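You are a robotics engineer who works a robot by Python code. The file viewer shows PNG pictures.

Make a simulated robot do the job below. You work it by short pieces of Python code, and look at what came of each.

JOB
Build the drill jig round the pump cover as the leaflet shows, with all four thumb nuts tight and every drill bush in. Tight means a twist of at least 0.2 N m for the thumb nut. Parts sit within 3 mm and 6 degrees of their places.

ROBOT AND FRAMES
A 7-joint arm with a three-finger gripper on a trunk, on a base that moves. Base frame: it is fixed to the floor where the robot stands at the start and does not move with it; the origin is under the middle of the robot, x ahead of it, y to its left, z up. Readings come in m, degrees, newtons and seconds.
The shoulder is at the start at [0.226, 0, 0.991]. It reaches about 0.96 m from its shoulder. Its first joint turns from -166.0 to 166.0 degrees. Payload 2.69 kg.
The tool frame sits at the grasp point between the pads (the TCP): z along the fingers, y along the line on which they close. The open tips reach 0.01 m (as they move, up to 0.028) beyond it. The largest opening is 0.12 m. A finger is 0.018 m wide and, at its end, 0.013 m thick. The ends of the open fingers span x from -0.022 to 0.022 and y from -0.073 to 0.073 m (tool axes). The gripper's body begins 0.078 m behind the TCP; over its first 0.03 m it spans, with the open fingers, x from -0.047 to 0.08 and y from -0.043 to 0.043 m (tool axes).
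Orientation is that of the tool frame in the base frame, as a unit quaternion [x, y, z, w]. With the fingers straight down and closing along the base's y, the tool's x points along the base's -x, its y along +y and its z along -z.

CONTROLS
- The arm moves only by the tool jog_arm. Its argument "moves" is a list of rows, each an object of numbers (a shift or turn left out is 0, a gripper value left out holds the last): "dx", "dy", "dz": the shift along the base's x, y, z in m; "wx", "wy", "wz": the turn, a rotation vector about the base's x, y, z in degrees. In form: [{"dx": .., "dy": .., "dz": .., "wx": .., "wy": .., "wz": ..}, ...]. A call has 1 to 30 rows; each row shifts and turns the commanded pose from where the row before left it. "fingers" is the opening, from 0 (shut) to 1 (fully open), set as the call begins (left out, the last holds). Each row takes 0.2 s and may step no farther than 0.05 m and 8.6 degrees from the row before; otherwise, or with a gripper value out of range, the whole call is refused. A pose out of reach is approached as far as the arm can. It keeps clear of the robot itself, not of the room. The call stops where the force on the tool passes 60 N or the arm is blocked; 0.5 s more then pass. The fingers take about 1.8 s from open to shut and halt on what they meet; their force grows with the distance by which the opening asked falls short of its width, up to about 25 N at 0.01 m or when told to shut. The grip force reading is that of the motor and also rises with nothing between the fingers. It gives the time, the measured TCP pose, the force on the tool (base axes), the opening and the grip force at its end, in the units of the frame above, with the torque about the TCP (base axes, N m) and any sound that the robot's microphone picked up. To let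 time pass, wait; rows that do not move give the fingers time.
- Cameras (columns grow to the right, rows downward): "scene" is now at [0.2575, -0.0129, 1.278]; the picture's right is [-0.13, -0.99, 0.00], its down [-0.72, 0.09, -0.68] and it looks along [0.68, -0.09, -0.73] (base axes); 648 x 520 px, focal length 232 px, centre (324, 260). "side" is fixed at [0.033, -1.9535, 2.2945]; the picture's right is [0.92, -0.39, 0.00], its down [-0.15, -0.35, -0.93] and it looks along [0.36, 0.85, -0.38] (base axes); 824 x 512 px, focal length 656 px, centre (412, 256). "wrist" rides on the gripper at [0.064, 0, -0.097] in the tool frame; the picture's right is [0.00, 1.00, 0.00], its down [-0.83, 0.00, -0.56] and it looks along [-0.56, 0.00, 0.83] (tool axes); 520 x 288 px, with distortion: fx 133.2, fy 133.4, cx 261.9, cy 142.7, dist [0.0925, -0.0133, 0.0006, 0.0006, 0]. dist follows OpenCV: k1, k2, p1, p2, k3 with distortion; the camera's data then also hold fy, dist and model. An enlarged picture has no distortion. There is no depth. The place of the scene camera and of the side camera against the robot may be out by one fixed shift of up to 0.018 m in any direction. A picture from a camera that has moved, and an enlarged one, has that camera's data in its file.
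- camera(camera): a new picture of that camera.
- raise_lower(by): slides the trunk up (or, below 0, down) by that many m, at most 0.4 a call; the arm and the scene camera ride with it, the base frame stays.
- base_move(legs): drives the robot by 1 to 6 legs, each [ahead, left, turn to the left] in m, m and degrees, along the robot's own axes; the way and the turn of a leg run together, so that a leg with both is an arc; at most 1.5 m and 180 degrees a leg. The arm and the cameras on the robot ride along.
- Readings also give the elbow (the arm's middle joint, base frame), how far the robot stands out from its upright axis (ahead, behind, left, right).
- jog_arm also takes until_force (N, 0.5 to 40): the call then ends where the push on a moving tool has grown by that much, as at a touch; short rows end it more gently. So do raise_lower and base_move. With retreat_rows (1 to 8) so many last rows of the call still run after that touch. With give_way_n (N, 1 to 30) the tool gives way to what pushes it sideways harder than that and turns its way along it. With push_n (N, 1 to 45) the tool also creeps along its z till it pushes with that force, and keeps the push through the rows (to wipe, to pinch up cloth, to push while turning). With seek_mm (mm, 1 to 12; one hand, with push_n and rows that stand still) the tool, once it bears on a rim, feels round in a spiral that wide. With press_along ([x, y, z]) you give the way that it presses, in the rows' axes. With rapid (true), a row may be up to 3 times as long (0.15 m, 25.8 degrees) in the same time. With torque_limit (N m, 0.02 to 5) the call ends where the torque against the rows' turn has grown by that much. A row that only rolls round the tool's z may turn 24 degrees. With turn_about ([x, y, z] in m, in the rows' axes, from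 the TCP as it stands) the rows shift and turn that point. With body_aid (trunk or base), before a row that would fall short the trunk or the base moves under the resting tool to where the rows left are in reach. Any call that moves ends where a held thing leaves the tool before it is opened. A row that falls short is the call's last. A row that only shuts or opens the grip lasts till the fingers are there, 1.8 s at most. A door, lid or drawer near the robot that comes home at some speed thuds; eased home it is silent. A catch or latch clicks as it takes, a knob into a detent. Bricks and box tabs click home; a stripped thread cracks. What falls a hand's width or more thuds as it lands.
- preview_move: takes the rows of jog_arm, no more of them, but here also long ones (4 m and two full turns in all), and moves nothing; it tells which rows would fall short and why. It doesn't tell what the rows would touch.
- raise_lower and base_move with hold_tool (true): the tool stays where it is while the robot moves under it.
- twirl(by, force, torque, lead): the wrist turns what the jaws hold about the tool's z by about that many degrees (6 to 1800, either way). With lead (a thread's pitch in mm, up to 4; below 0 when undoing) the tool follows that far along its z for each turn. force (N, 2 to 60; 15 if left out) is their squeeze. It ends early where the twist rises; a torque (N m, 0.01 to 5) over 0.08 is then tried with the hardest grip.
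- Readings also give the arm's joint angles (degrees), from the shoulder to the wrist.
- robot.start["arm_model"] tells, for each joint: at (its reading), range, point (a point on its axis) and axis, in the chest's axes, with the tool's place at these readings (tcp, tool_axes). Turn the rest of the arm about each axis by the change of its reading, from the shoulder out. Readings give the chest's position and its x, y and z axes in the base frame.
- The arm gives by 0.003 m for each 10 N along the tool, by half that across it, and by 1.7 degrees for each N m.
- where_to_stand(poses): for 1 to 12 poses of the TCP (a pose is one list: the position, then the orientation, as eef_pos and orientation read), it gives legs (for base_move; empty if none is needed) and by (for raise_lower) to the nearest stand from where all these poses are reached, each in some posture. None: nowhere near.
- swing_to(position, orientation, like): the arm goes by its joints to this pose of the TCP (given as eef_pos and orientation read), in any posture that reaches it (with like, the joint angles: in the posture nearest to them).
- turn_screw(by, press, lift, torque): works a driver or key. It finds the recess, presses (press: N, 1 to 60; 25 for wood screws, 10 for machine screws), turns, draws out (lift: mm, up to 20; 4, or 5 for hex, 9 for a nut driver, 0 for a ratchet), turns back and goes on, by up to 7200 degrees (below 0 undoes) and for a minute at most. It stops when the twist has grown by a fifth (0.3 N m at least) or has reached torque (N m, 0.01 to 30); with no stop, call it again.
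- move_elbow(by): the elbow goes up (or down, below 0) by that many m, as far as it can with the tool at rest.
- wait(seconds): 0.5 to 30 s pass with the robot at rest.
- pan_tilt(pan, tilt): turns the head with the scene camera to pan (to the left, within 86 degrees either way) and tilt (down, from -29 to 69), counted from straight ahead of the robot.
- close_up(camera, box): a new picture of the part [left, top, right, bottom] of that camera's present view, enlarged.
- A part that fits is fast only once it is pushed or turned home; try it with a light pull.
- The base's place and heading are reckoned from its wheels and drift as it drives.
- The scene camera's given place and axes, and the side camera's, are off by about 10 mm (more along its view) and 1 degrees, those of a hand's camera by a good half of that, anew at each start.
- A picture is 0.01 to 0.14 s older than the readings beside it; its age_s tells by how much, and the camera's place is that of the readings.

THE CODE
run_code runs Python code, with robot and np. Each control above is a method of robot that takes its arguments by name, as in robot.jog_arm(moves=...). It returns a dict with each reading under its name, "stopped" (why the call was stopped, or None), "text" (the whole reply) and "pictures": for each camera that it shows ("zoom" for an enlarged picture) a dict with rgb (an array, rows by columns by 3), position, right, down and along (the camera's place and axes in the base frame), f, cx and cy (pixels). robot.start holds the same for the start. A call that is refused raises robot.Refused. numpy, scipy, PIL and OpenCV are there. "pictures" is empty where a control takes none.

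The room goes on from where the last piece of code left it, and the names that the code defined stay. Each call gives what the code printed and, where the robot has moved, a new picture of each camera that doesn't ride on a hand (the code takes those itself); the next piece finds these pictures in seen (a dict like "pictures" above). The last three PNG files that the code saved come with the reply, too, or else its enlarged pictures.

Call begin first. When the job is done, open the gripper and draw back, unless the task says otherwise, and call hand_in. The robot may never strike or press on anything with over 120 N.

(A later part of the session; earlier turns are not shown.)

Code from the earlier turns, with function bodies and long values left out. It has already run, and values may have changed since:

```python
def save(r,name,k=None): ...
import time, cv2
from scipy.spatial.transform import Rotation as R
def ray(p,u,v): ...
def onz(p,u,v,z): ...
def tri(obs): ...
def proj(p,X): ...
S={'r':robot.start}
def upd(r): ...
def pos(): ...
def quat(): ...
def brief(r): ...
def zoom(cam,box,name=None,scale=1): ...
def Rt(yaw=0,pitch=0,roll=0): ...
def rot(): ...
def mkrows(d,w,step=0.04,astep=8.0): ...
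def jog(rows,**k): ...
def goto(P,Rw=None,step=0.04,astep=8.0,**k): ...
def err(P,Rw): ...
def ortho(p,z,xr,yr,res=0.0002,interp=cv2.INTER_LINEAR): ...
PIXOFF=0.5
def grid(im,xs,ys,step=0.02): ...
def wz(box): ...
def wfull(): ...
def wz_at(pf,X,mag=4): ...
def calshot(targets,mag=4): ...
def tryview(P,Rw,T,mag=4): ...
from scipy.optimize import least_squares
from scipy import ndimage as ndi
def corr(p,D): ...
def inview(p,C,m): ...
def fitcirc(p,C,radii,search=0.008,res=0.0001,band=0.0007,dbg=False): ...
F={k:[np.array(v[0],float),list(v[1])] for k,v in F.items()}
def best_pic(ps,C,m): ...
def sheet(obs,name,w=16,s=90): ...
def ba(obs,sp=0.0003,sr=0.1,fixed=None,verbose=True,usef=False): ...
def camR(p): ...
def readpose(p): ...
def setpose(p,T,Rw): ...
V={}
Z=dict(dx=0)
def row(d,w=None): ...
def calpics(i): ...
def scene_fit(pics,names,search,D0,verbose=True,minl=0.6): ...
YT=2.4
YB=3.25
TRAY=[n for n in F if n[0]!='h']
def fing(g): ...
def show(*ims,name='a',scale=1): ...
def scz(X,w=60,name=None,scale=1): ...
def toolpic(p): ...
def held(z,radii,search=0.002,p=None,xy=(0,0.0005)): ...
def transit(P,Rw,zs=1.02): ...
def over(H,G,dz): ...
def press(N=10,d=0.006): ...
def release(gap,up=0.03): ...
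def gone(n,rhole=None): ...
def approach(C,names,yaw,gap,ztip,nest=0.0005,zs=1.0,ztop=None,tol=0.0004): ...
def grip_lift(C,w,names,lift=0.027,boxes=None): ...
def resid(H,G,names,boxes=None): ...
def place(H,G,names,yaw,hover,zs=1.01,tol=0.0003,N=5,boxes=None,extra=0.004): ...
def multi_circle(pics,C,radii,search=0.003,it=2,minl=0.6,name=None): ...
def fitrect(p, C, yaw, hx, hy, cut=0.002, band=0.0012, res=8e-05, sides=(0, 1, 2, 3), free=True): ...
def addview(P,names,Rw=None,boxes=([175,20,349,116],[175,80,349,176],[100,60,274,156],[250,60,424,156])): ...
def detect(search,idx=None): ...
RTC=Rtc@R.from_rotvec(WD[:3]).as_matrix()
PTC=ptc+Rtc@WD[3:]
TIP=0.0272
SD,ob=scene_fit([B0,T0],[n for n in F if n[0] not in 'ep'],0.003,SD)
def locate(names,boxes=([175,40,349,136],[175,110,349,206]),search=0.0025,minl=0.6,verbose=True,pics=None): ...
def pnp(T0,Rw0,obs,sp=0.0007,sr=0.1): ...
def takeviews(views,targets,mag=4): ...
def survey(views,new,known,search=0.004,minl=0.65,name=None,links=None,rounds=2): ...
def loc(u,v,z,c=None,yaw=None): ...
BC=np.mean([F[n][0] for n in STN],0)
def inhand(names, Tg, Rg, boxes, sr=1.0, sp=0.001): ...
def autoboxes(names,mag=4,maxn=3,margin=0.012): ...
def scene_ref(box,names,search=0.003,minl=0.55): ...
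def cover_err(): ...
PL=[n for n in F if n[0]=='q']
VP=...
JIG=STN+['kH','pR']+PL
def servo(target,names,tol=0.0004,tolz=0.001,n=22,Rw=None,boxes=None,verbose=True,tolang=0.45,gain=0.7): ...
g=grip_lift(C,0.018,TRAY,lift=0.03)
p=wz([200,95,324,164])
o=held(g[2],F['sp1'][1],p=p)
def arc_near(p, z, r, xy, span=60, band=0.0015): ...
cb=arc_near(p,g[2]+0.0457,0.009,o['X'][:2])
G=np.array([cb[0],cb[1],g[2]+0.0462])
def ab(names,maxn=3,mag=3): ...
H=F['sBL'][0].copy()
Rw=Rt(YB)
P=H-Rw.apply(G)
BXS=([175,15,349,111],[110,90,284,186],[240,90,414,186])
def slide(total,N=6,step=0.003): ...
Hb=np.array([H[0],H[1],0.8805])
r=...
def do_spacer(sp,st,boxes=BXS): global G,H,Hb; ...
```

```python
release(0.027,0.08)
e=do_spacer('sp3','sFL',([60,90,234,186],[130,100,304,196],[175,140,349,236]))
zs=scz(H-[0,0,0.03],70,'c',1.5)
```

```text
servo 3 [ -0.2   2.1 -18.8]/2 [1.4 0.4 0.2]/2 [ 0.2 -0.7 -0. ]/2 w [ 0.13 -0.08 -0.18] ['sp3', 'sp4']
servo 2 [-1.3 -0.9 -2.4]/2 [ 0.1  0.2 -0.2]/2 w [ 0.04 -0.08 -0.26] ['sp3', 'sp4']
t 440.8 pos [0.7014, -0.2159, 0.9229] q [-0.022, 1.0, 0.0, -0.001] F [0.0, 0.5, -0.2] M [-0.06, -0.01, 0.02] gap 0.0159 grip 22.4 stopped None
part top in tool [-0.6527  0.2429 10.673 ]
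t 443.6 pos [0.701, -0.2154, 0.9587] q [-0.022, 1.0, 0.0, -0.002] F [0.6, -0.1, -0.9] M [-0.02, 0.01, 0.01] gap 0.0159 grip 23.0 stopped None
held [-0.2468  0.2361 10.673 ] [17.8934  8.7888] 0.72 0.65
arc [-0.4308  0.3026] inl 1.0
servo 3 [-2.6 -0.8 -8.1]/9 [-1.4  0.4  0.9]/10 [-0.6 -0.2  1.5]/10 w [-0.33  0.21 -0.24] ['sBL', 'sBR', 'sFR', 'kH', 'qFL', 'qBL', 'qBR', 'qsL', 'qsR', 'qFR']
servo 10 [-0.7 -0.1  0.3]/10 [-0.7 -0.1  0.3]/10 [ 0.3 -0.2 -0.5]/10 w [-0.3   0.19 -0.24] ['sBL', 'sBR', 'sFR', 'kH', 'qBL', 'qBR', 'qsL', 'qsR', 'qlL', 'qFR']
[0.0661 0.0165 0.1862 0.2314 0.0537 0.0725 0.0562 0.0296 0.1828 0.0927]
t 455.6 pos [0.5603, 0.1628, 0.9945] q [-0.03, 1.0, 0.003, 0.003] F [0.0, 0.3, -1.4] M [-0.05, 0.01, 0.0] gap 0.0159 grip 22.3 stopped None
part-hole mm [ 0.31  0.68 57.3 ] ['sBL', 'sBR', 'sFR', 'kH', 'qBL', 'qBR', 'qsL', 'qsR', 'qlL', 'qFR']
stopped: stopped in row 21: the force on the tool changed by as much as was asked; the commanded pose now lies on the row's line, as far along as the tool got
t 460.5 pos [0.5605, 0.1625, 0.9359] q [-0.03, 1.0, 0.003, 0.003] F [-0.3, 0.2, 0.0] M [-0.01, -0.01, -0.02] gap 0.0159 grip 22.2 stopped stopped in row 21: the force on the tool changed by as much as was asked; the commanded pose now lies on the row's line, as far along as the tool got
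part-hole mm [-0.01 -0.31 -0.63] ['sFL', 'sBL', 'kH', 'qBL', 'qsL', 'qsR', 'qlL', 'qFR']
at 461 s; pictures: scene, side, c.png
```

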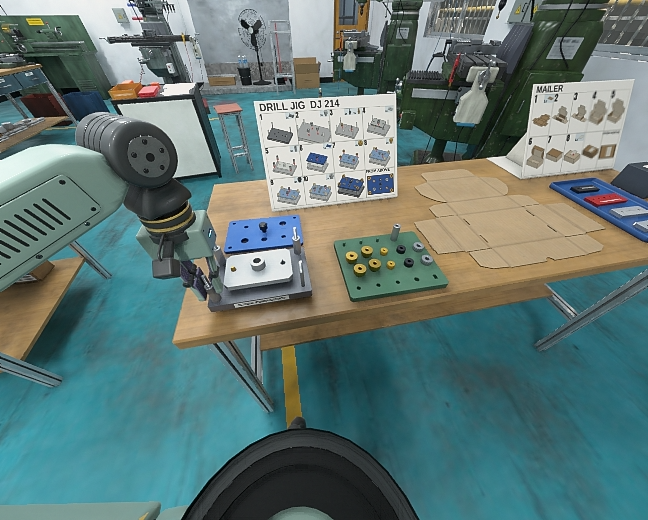

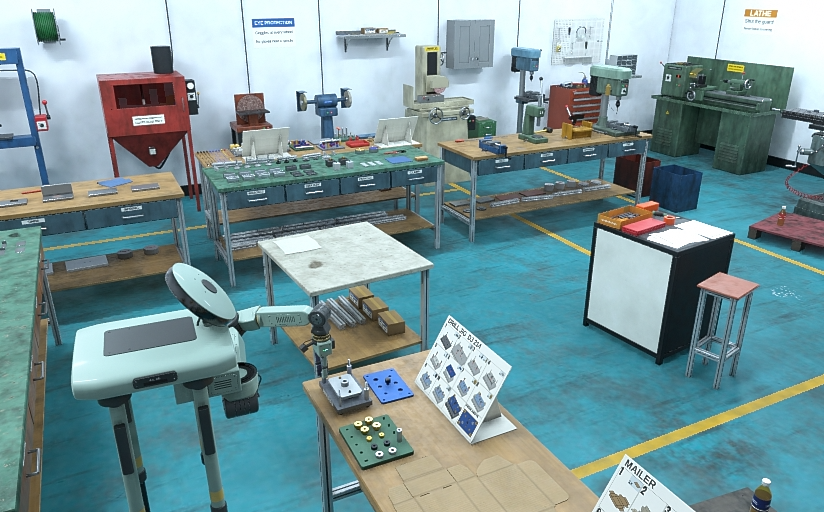

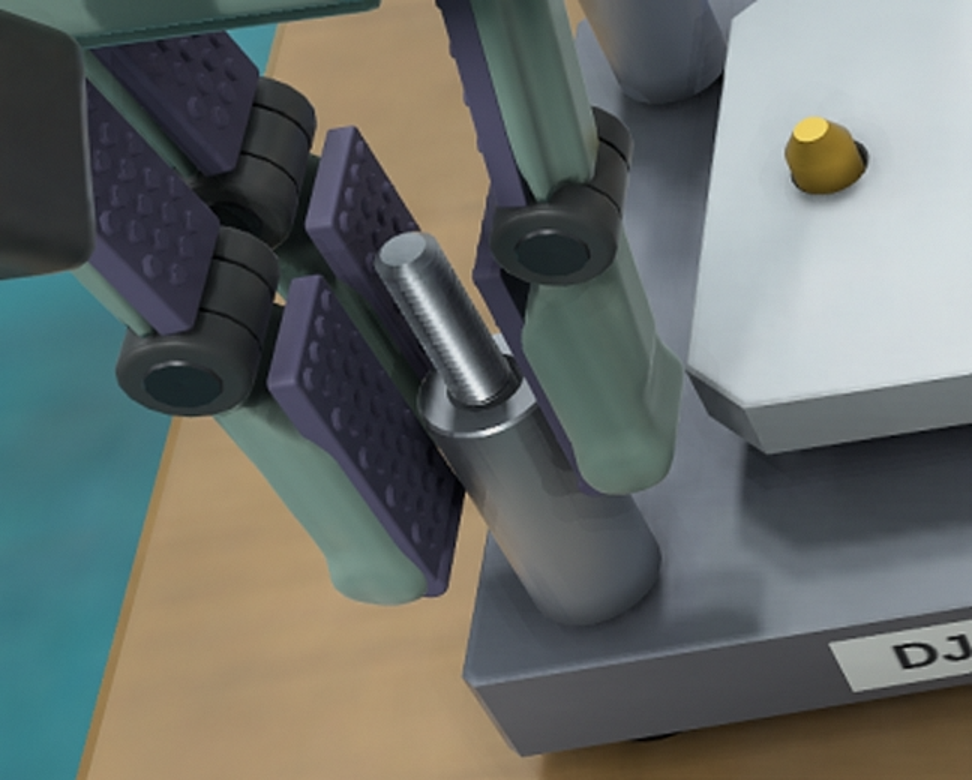

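```python
release(0.027,0.08)
e=do_spacer('sp4','sFR',([290,90,464,186],[200,110,374,206],[175,140,349,236]))
zs=scz(H-[0,0,0.03],70,'c',1.5)
```

```text
servo 5 [ 0.9  1.2 -0.2]/1 [ 1.1  0.2 -1. ]/1 [ 0.7 -0.1 -1.2]/1 w [ 0.26 -0.04 -0.1 ] ['sp4']
servo 9 [ 1.2  0.2 -2.2]/1 [-0.4  0.2  0.8]/1 [-0.4  0.2  0.8]/1 w [ 0.23 -0.17  0.01] ['sp4']
t 478.9 pos [0.7039, -0.2614, 0.9209] q [-0.021, 1.0, -0.002, -0.001] F [0.2, -0.1, 0.2] M [-0.01, 0.0, 0.02] gap 0.0169 grip 22.3 stopped None
part top in tool [ 0.4645 -0.0749  9.5427]
t 481.7 pos [0.7029, -0.2604, 0.957] q [-0.022, 1.0, -0.002, 0.0] F [0.0, -1.0, -0.6] M [-0.01, 0.02, 0.0] gap 0.0169 grip 22.3 stopped None
held [ 0.9725 -0.1421  9.5427] [17.943   8.8178] 0.71 0.73
arc [0.4699 0.0016] inl 0.84
servo 2 [-0.5 -0.4 -8.8]/8 [-0.3 -0.2  1.4]/8 w [ 0.13 -0.02 -0.02] ['sFL', 'sBL', 'sBR', 'pR', 'qFL', 'qBR', 'qsR', 'qlR']
servo 11 [ 0.4 -0.6  0.1]/8 [ 0.3 -0.5  0.1]/9 [-0.2  0.1  0.4]/8 w [ 0.17 -0.01 -0.01] ['sFL', 'sBL', 'sBR', 'kH', 'pR', 'qFL', 'qBR', 'qlR']
[0.0958 0.1251 0.0303 0.0507 0.3429 0.1293 0.092  0.0761]
t 493.4 pos [0.5726, -0.0129, 0.9916] q [-0.029, 1.0, -0.001, 0.0] F [0.6, 0.5, -0.8] M [0.01, 0.01, -0.02] gap 0.0169 grip 22.2 stopped None
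part-hole mm [ 0.39 -0.72 56.58] ['sFL', 'sBR', 'kH', 'pR', 'qBR', 'qsR', 'qlR']
stopped: stopped in row 21: the force on the tool changed by as much as was asked; the commanded pose now lies on the row's line, as far along as the tool got
t 498.2 pos [0.5726, -0.0124, 0.9354] q [-0.029, 1.0, 0.0, 0.0] F [0.0, 1.7, 0.7] M [-0.02, 0.01, -0.01] gap 0.0169 grip 22.2 stopped stopped in row 21: the force on the tool changed by as much as was asked; the commanded pose now lies on the row's line, as far along as the tool got
part-hole mm [ 0.09  0.06 -0.6 ] ['sBR', 'sFR', 'pR', 'qBR', 'qsR', 'qlR']
at 498 s; pictures: scene, side, c.png
```

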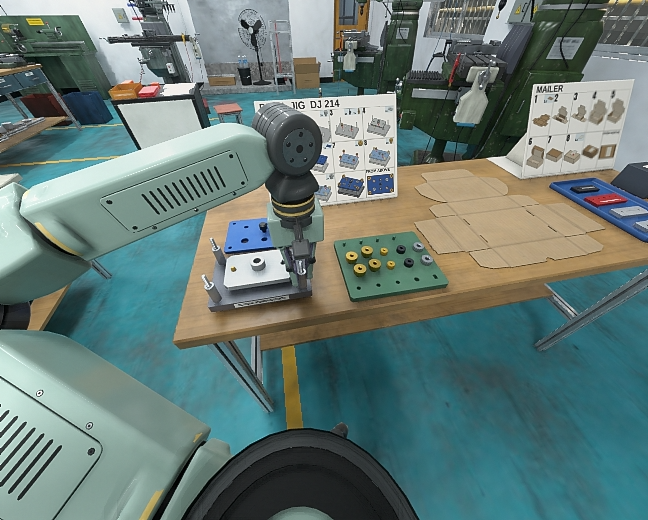

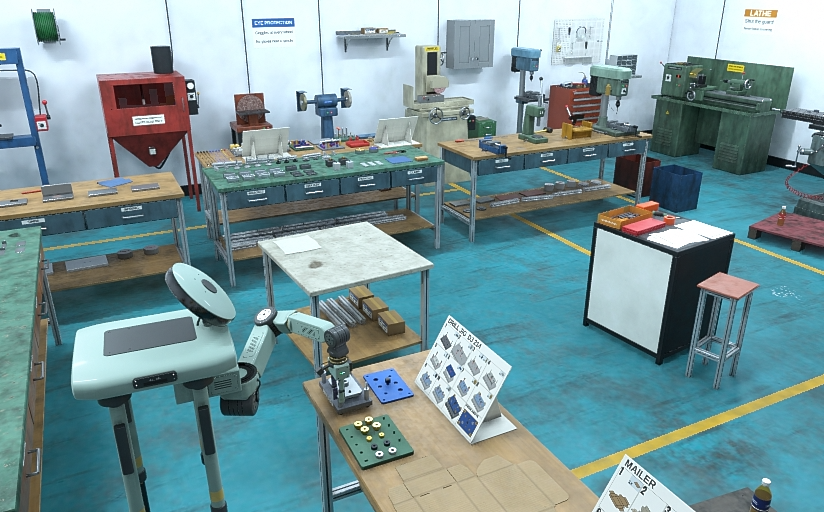

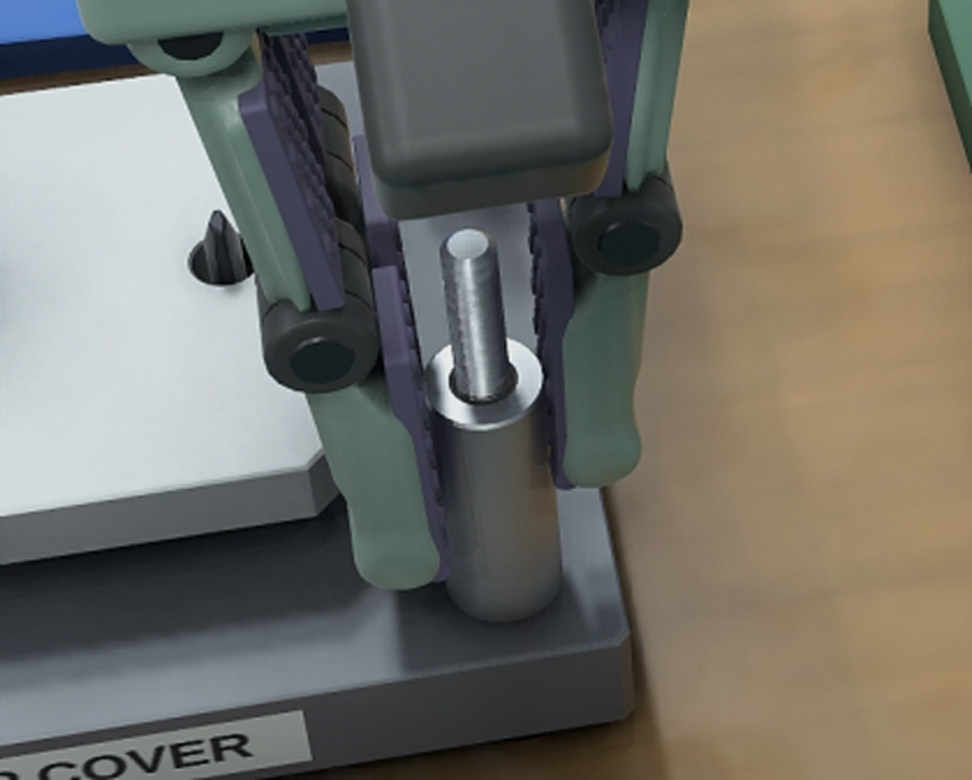

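```python
release(0.027,0.08)
PC=np.mean([F[n][0] for n in ('qFL','qBL','qBR','qFR')],0)
d=(F['qFL'][0]+F['qBL'][0]-F['qFR'][0]-F['qBR'][0]); YP=np.degrees(np.arctan2(-d[0],d[1])); print(PC,YP)
VPp=[[setpose(p,*v['pose']) for p in v['zs']] for v in VP]
for z in (0.885,0.89,0.895):
    try: K=multi_circle(VPp,[PC[0],PC[1],z],[0.0085],0.004,name='a',minl=0.5)
    except Exception as ex: print(ex)
goto([0.62,0.06,1.04],Rt(0)); goto([0.60,-0.02,1.04],Rt(0))
zs=scz([PC[0],PC[1],0.88],30,'b',1.5); zs=corr(zs,SD)
for z in (0.86,0.87,0.88,0.89): print(z,proj(zs,[[PC[0]-0.011,PC[1],z],[PC[0],PC[1]+0.011,z],[PC[0],PC[1]-0.011,z]])*1.5)
zs=scz([0.617,0.08,0.9],110,'c',1.5)
```

```text
[0.7923 0.0816 0.8603] 1.2468000486006405
[0.7924 0.0815 0.8893] [0.25 0.26 0.11 0.02] [16.686]
[0.7924 0.0815 0.8892] [0.25 0.25 0.09 0.04] [16.6836]
[0.7927 0.0814 0.889 ] [0.33 0.1  0.26 0.39] [16.9345]
0.86 [[515.9227 586.6469]
 [424.2519 535.144 ]
 [615.0566 518.4767]]
0.87 [[499.4976 518.9206]
 [406.9685 467.5338]
 [599.957  450.8927]]
0.88 [[482.6967 449.6446]
 [389.2937 398.3925]
 [584.5165 381.783 ]]
0.89 [[465.5069 378.7651]
 [371.2141 327.6676]
 [568.7234 311.0956]]
at 503 s; pictures: scene, side, a.png, b.png, c.png
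```

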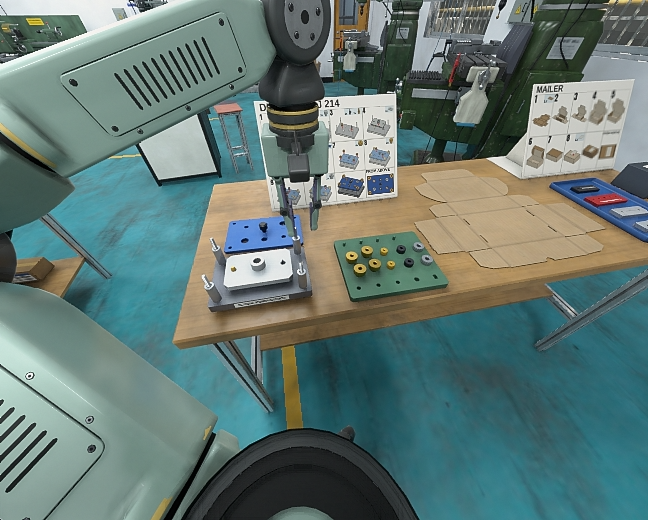

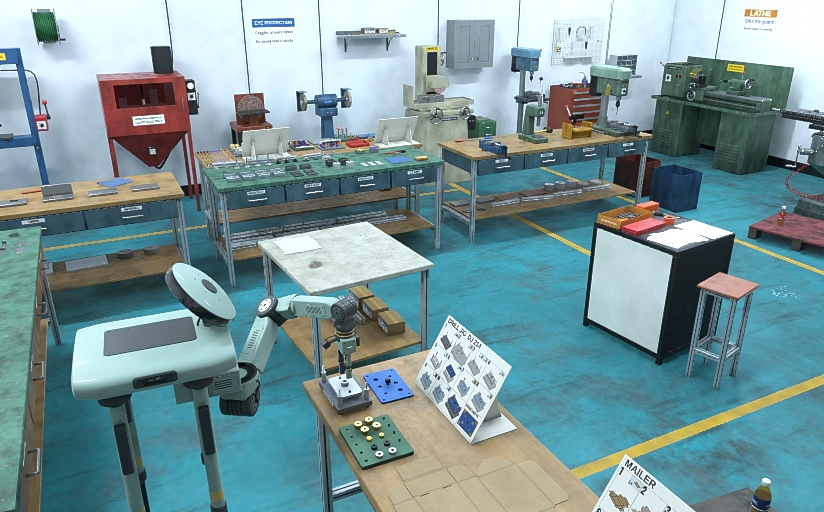

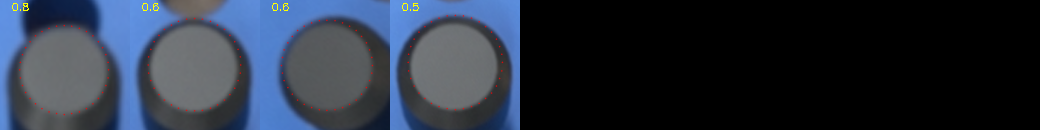

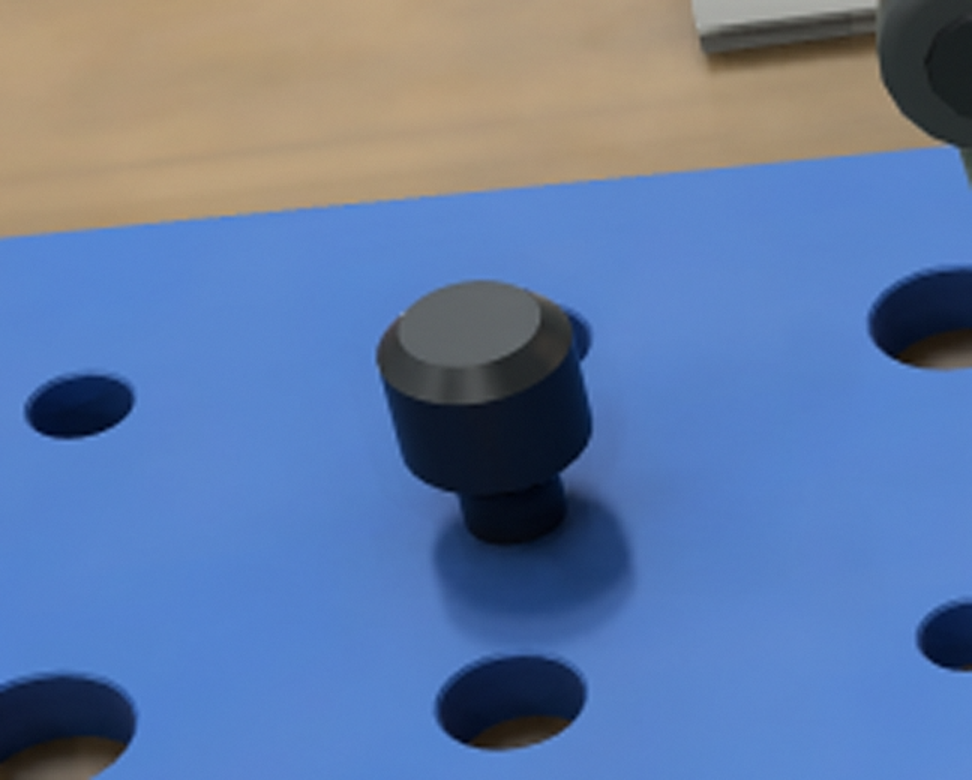

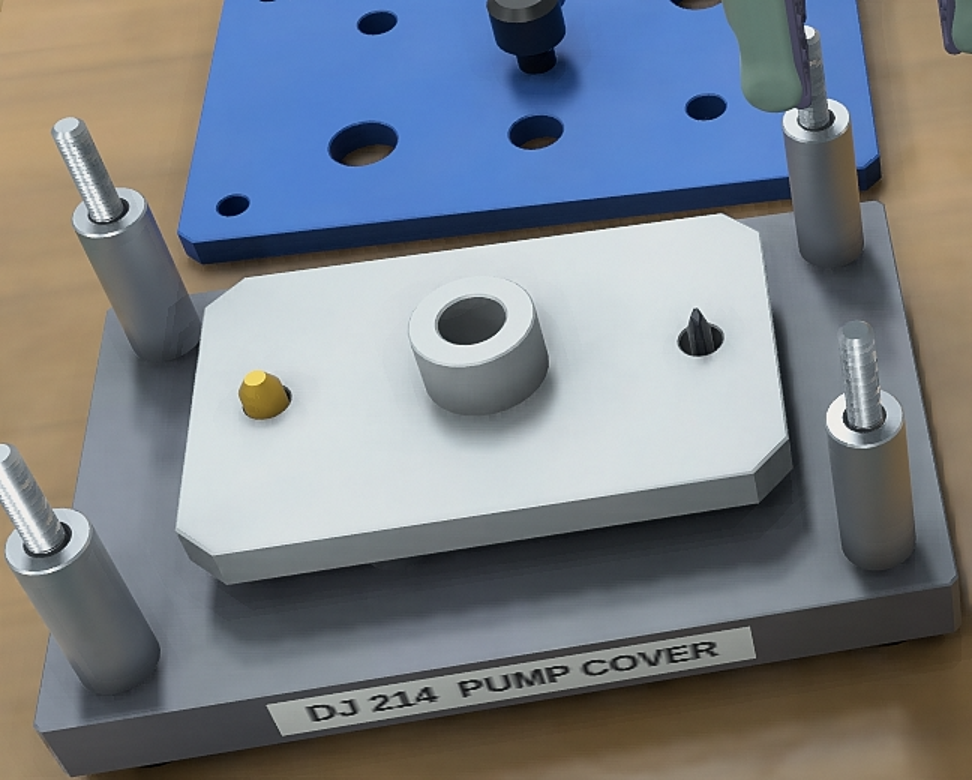

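```python
C=np.array([PC[0]-0.0003,PC[1],0.8895]); BXP=([175,20,349,116],[110,80,284,176],[240,80,414,176])
Rw=Rt(YP); xy=C-Rw.apply([0,0.0001,0])
transit([xy[0],xy[1],0.95],Rw,1.04); jog([Z],fingers=fing(0.034))
servo([xy[0],xy[1],0.93],PL,Rw=Rw,tol=0.001,tolz=0.002,boxes=BXP)
r=jog(mkrows([0,0,-0.032],[0,0,0],0.004),until_force=4)
e=servo([xy[0],xy[1],0.868+TIP],PL,Rw=Rw,tol=0.0003,boxes=BXP,tolang=0.3)
assert np.hypot(*e[:2])<0.0007
r=jog([Z],fingers=fing(0.019)); r=jog([Z,Z,Z],fingers=0); brief(r)
locate(PL,BXP); Tg,Rg=V['T'].copy(),V['R'].copy()
r=jog([row([0,0,0.003])]*5+[Z,Z]); brief(r)
BXP4=([130,20,304,116],[220,20,394,116],[110,80,284,176],[240,80,414,176])
Th,Rh=inhand(PL,Tg,Rg,BXP4)
show(wfull(),name='a',scale=2)
```

```text
servo 4 [0.3 2.  0.3]/5 [1.3 0.4 0.2]/5 [ 0.1 -0.5 -0. ]/5 w [-0.   -0.11 -0.25] ['qBR', 'qsR', 'qlL', 'qmF', 'qmB']
servo 4 [ 0.7 -1.2  0.5]/5 [-0.3  0.2 -0.2]/5 [-0.2  0.  -0.5]/5 w [-0.   -0.02  0.22] ['qBR', 'qsR', 'qlL', 'qmF', 'qmB']
t 514.8 pos [0.7919, 0.0813, 0.8956] q [-0.01, 1.0, 0.001, -0.001] F [-0.9, -0.1, -0.4] M [-0.01, -0.01, 0.0] gap 0.0206 grip 24.3 stopped None
vis [792.3413  81.3716 894.7023] vis-read [ 0.35 -0.92  0.17] ang [0.01 0.14 1.09] {'qBL': 0.04, 'qBR': 0.11, 'qsR': 0.03, 'qlL': 0.04, 'qlR': 0.08, 'qmF': 0.08, 'qmB': 0.2}
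t 516.3 pos [0.7908, 0.0809, 0.9111] q [-0.01, 1.0, 0.0, -0.001] F [0.5, -0.3, -7.1] M [-0.01, 0.0, -0.01] gap 0.0206 grip 24.0 stopped None
inhand shift [-0.07 -0.01 -0.02] turn [ 0.02 -0.06 -0.01] {'qFL': 0.31, 'qBL': 0.02, 'qBR': 0.08, 'qsR': 0.03, 'qlL': 0.09, 'qlR': 0.08, 'qmF': 0.04, 'qFR': 0.02, 'qmB': 0.24}
at 516 s; pictures: scene, side, a.png
```

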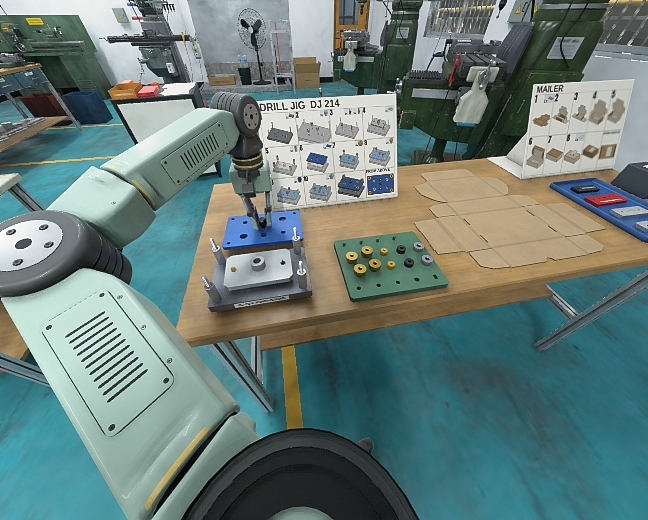

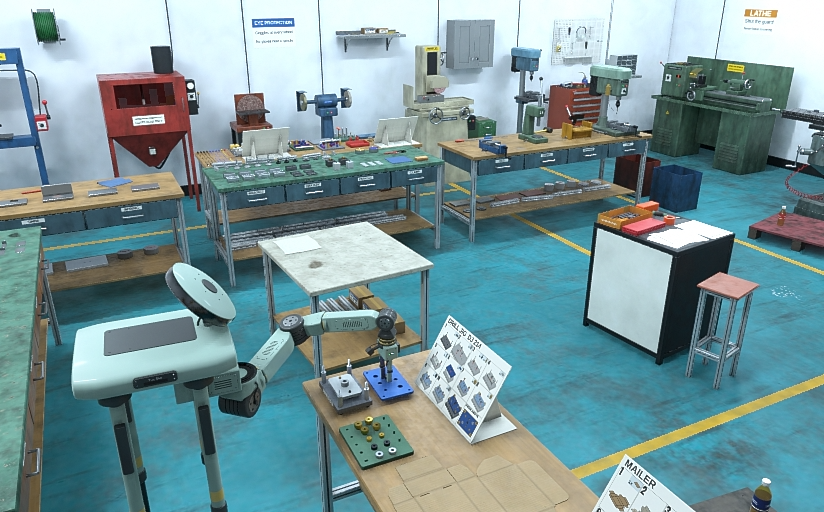

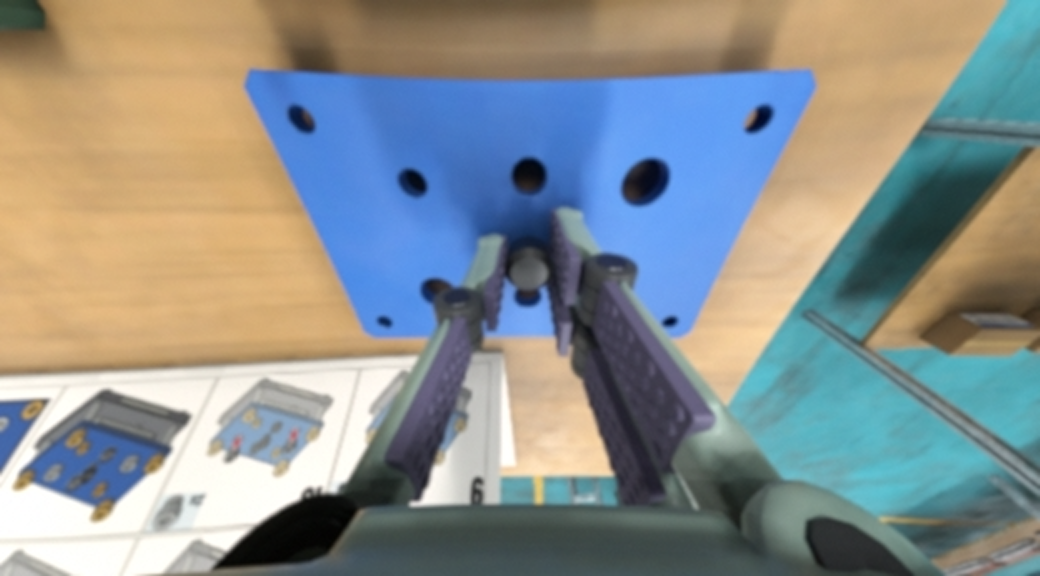

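```python
Dz=R.from_euler('z',YB-YP,degrees=True); Rw=Dz*R.from_matrix(Rh); G=Rh.T@(PC-Th); H=np.array([BC[0],BC[1],0.9548+0.010]); print(G)
P=H-Rw.apply(G)
p_=pos(); goto([p_[0],p_[1],1.03],None,step=0.012); goto([P[0],P[1],1.03],Rw,step=0.015); brief(S['r'])
Th,Rh=inhand(PL,Th,Rh,BXP4); Rw=Dz*R.from_matrix(Rh); G=Rh.T@(PC-Th); P=H-Rw.apply(G)
goto(P+[0,0,0.015],Rw,step=0.005)
TRB=[330,222,456,312]
def scene_cal(refs):
    # refs: list of (box,names); returns a correction for the present scene pose
    obs=[];pics=[]
    for box,names in refs:
        p0=zoom('scene',box); p=corr(p0,SD); pics.append(p0)
        for n in names:
            C,rad=F[n]
            if not inview(p,C,max(rad)+0.001): continue
            o=fitcirc(p,C,rad,0.003,res=0.00012)
            if o and o['inl']>0.7: o.update(n=n,p0=p0); obs.append(o)
    def res(d): return np.array([(proj(corr(o['p0'],SD+d),F[o['n']][0])-o['uv'])/o['p0']['f']*0.5 for o in obs])
    s=least_squares(lambda d:np.r_[res(d).ravel()/0.00015,d[:3]/0.001,d[3:]/0.0008],np.zeros(6),loss='soft_l1',x_scale=0.001)
    return SD+s.x,pics,{o['n']:round(float(e)*1000,2) for o,e in zip(obs,np.linalg.norm(res(s.x),axis=1))}
BXT=([40,80,214,176],)
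def plate_err(verbose=True):
    T,Rm=locate(TRAY,BXT,verbose=False); nw=len(V['obs'])
    c=T+Rm@G; Ro=R.from_matrix(Rm@Rh.T); ang=(Ro*Dz.inv()).as_rotvec(degrees=True)
    D_,pics,info=scene_cal([(TRB,TRAY),([190,205,316,305],[])]); p=corr(pics[1],D_); A=[];B_=[]
    for n in PL:
        X=T+Rm@(Rh.T@(F[n][0]-Th))
        if not inview(p,X,0.008): continue
        o=fitcirc(p,X,F[n][1],0.003,res=0.00012)
        if o and o['inl']>0.75: A.append(X);B_.append(o['X'])
    A=np.array(A)[:,:2]-c[:2];B_=np.array(B_)[:,:2]-c[:2]
    M=np.zeros((2*len(A),4)); M[0::2]=np.c_[np.ones(len(A)),0*A[:,0],-A[:,1],A[:,0]]; M[1::2]=np.c_[0*A[:,0],np.ones(len(A)),A[:,0],A[:,1]]
    x=np.linalg.lstsq(M,(B_-A).ravel(),rcond=None)[0]
    ew=c-H; es=ew+[x[0],x[1],0]; V['sp']=p
    if verbose: print('wrist',nw,(ew*1000).round(2),'ang',ang.round(2),'| scene',len(A),len(info),(es*1000).round(2),'yaw',round(ang[2]+np.degrees(x[2]),2),'scale',round(x[3],4))
    return ew,es,ang,ang[2]+np.degrees(x[2])
ew,es,ang,ys=plate_err()
show(V['sp'],name='b',scale=1.5); show(wfull(),name='a',scale=2)
```

```text
[-0.0001  0.0002  0.0344]
t 521.8 pos [0.6161, 0.0762, 1.0298] q [-0.028, 1.0, -0.002, -0.001] F [-0.6, 0.2, -7.7] M [0.0, 0.02, 0.0] gap 0.0206 grip 24.1 stopped None
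inhand shift [0.   0.02 0.12] turn [ 0.02  0.06 -0.01] {'qFL': 0.19, 'qBL': 0.02, 'qBR': 0.06, 'qsR': 0.06, 'qlL': 0.19, 'qlR': 0.07, 'qmF': 0.02, 'qFR': 0.06, 'qmB': 0.22}
wrist 4 [ 1.06  1.84 15.34] ang [ 0.24 -0.22  0.15] | scene 8 14 [-0.05  0.83 15.34] yaw 0.3 scale -0.0037
at 523 s; pictures: scene, side, b.png, a.png
```

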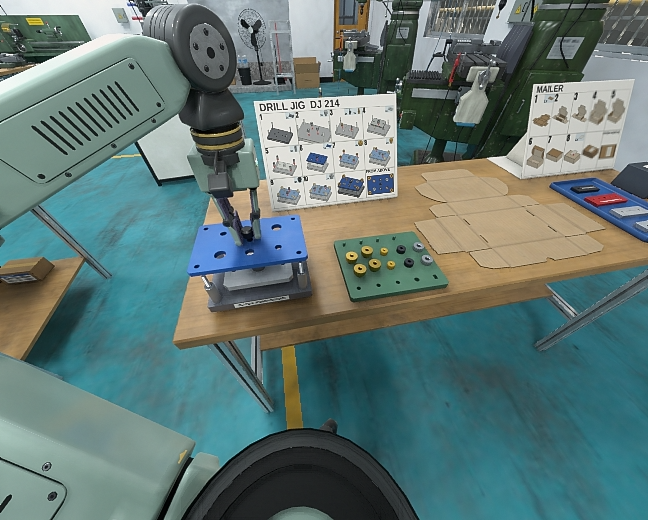

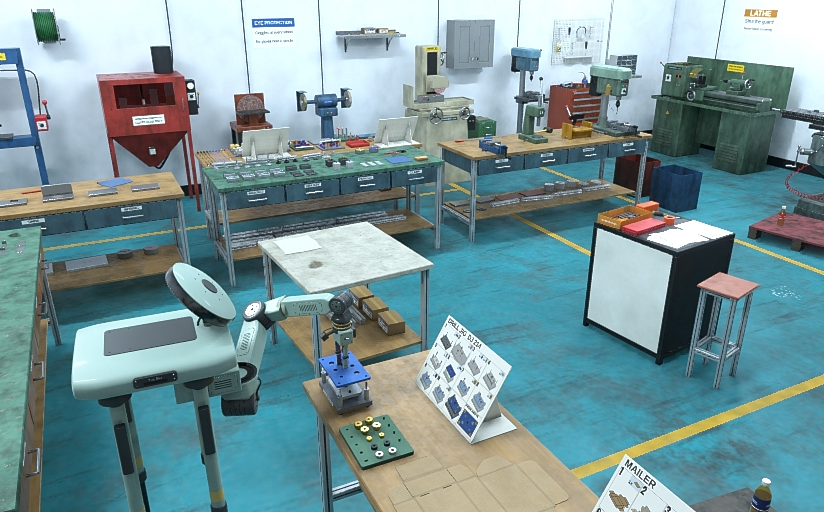

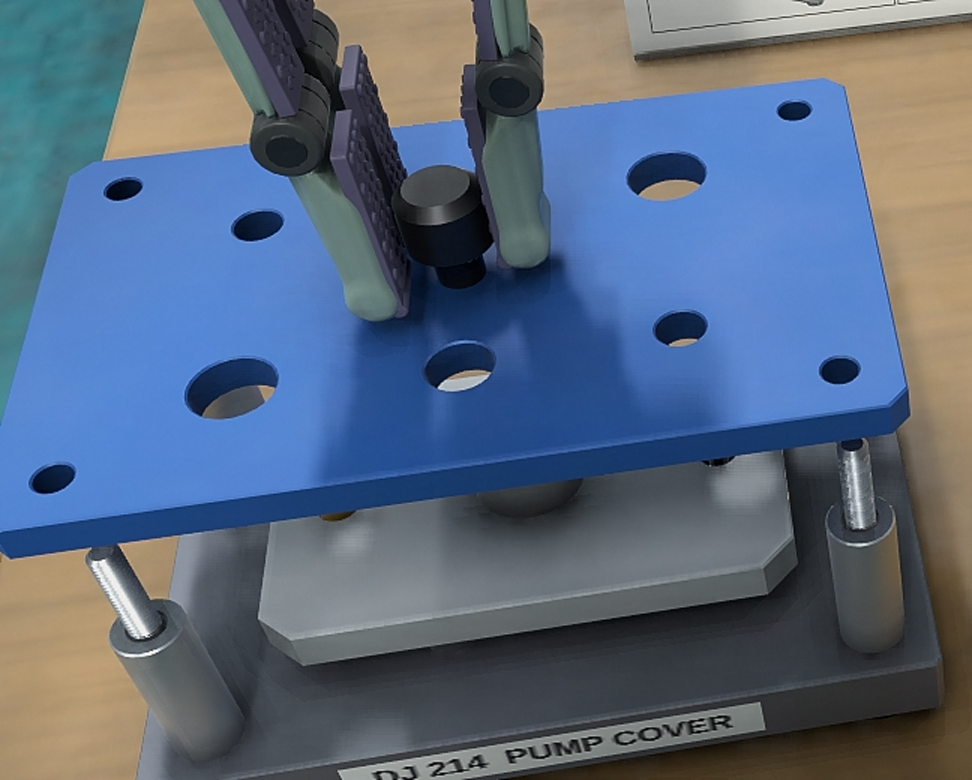

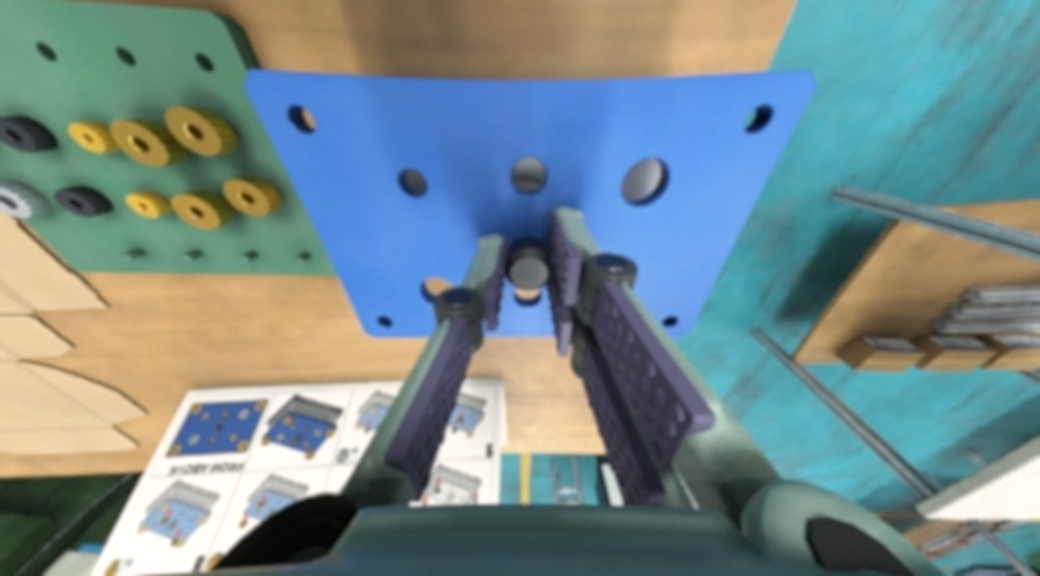

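```python
BXT=([0,10,174,106],[0,55,174,151])
def plate_err(verbose=True):
    T,Rm=locate(TRAY,BXT,verbose=False); wo=V['obs']; T0,R0_=V['T0'],V['R0']
    D_,pics,info=scene_cal([(TRB,TRAY),([184,205,316,311],[])]); p=corr(pics[1],D_); so=[]
    for n in PL:
        L=Rh.T@(F[n][0]-Th); X=T+Rm@L
        if not inview(p,X,0.008): continue
        o=fitcirc(p,X,F[n][1],0.003,res=0.00012)
        if o and o['inl']>0.75: so.append((L,o['uv']))
    Xw=np.array([F[o['n']][0] for o in wo]); xy=np.array([o['xy'] for o in wo]); Ls=np.array([s[0] for s in so]); uv=np.array([s[1] for s in so])
    def parts(x):
        Rw=R.from_rotvec(x[:3]).as_matrix()@R0_; T=T0+x[3:6]; v=(Xw-(T+Rw@PTC))@(Rw@RTC)
        return ((v[:,:2]/v[:,2:]-xy)*v[:,2:]).ravel(),((proj(p,T+Ls@Rw.T)-uv)/p['f']*0.45+x[6:8]).ravel(),T,Rw
    def fun(x):
        a,b,T,Rw=parts(x); return np.r_[a/0.00015,b/0.00012,x[:3]/np.radians(0.1),x[3:6]/0.0007,x[6:8]/0.0002]
    s=least_squares(fun,np.zeros(8),x_scale=0.001,loss='soft_l1'); a,b,T,Rw=parts(s.x)
    e=T+Rw@G-H; ang=(R.from_matrix(Rw@Rh.T)*Dz.inv()).as_rotvec(degrees=True); V['sp']=p
    if verbose: print(len(wo),len(so),'err',(e*1000).round(2),'ang',ang.round(2),'rms',round(a.std()*1000,2),round(b.std()*1000,2),'read',((T0+R0_@G-H)*1000).round(1))
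    return e,ang
e,ang=plate_err()
r=jog(mkrows([-e[0],-e[1],0.0045-e[2]],-ang*0.7,0.003)+[Z],until_force=4); brief(r)
for i in range(14):
    e,ang=plate_err()
    if np.hypot(*e[:2])<0.00045+0.00002*i and abs(ang[2])<0.22 and np.abs(ang[:2]).max()<0.4: break
    dz=0.004-e[2]
    jog([row([-0.7*e[0],-0.7*e[1],dz if abs(dz)>0.001 else 0],-0.7*np.where(np.abs(ang)>[0.3,0.3,0.15],ang,0)),Z])
show(V['sp'],name='b',scale=1.5)
```

```text
12 8 err [ 1.26  1.4  14.32] ang [ 0.12 -0.13  0.17] rms 0.11 0.09 read [-0.8  1.5 14.6]
t 524.1 pos [0.6166, 0.0778, 1.005] q [-0.027, 1.0, 0.003, 0.001] F [-0.5, -0.3, -6.8] M [0.01, 0.0, -0.03] gap 0.0206 grip 24.0 stopped None
9 8 err [ 0.44 -0.16  4.51] ang [ 0.13 -0.18  0.17] rms 0.1 0.09 read [-1.1 -1.6  5.2]
10 6 err [ 0.69 -1.15  4.07] ang [ 0.12 -0.14 -0.35] rms 0.11 0.08 read [-0.1 -0.6  6. ]
10 6 err [ 0.35 -0.01  3.18] ang [ 0.15 -0.12  0.13] rms 0.11 0.08 read [-1.2 -0.7  3.5]
at 526 s; pictures: scene, side, b.png
```

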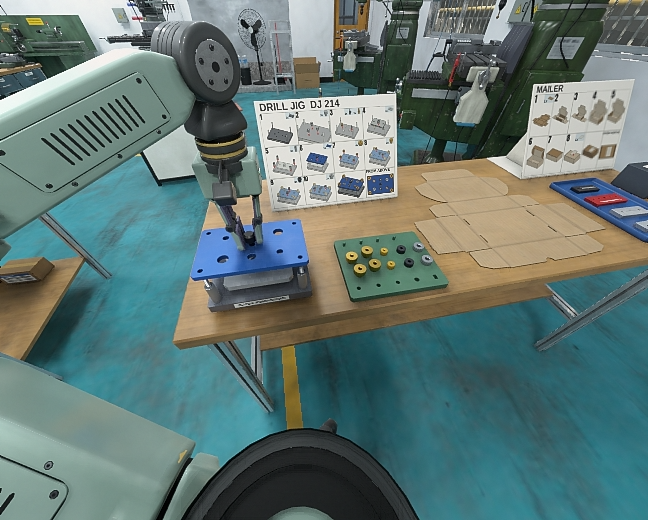

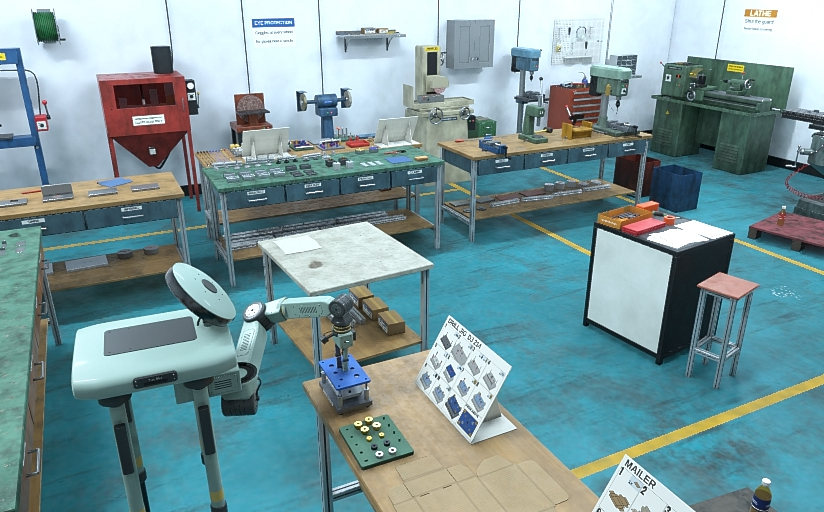

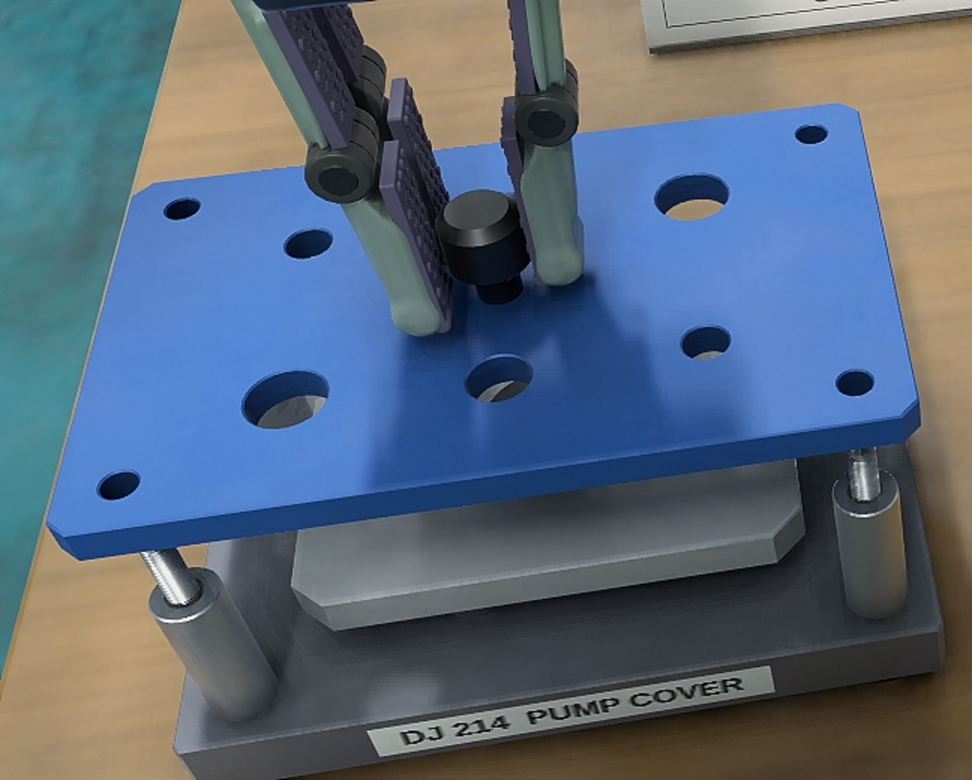

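```python
r=slide(0.014,N=4,step=0.002); e,ang=plate_err()
if not r['stopped']:
    r=slide(0.022,N=10,step=0.002); e,ang=plate_err()
show(V['sp'],name='b',scale=1.5)
```

```text
t 527.7 pos [0.617, 0.078, 0.9903] q [-0.028, 1.0, 0.003, 0.0] F [0.4, 0.8, -6.7] M [0.05, 0.03, 0.01] gap 0.0206 grip 24.3 stopped None
10 5 err [  0.63  -0.49 -10.01] ang [ 0.18 -0.08  0.14] rms 0.1 0.16 read [-0.1 -0.8 -9.4]
t 530.2 pos [0.6173, 0.0772, 0.9709] q [-0.028, 1.0, 0.003, 0.001] F [0.4, 0.5, 3.6] M [-0.12, -0.04, -0.02] gap 0.0206 grip 23.7 stopped None
7 5 err [  0.92  -0.29 -29.45] ang [ 0.06 -0.05  0.16] rms 0.1 0.09 read [ -0.4  -0.5 -28.3]
at 530 s; pictures: scene, side, b.png
```

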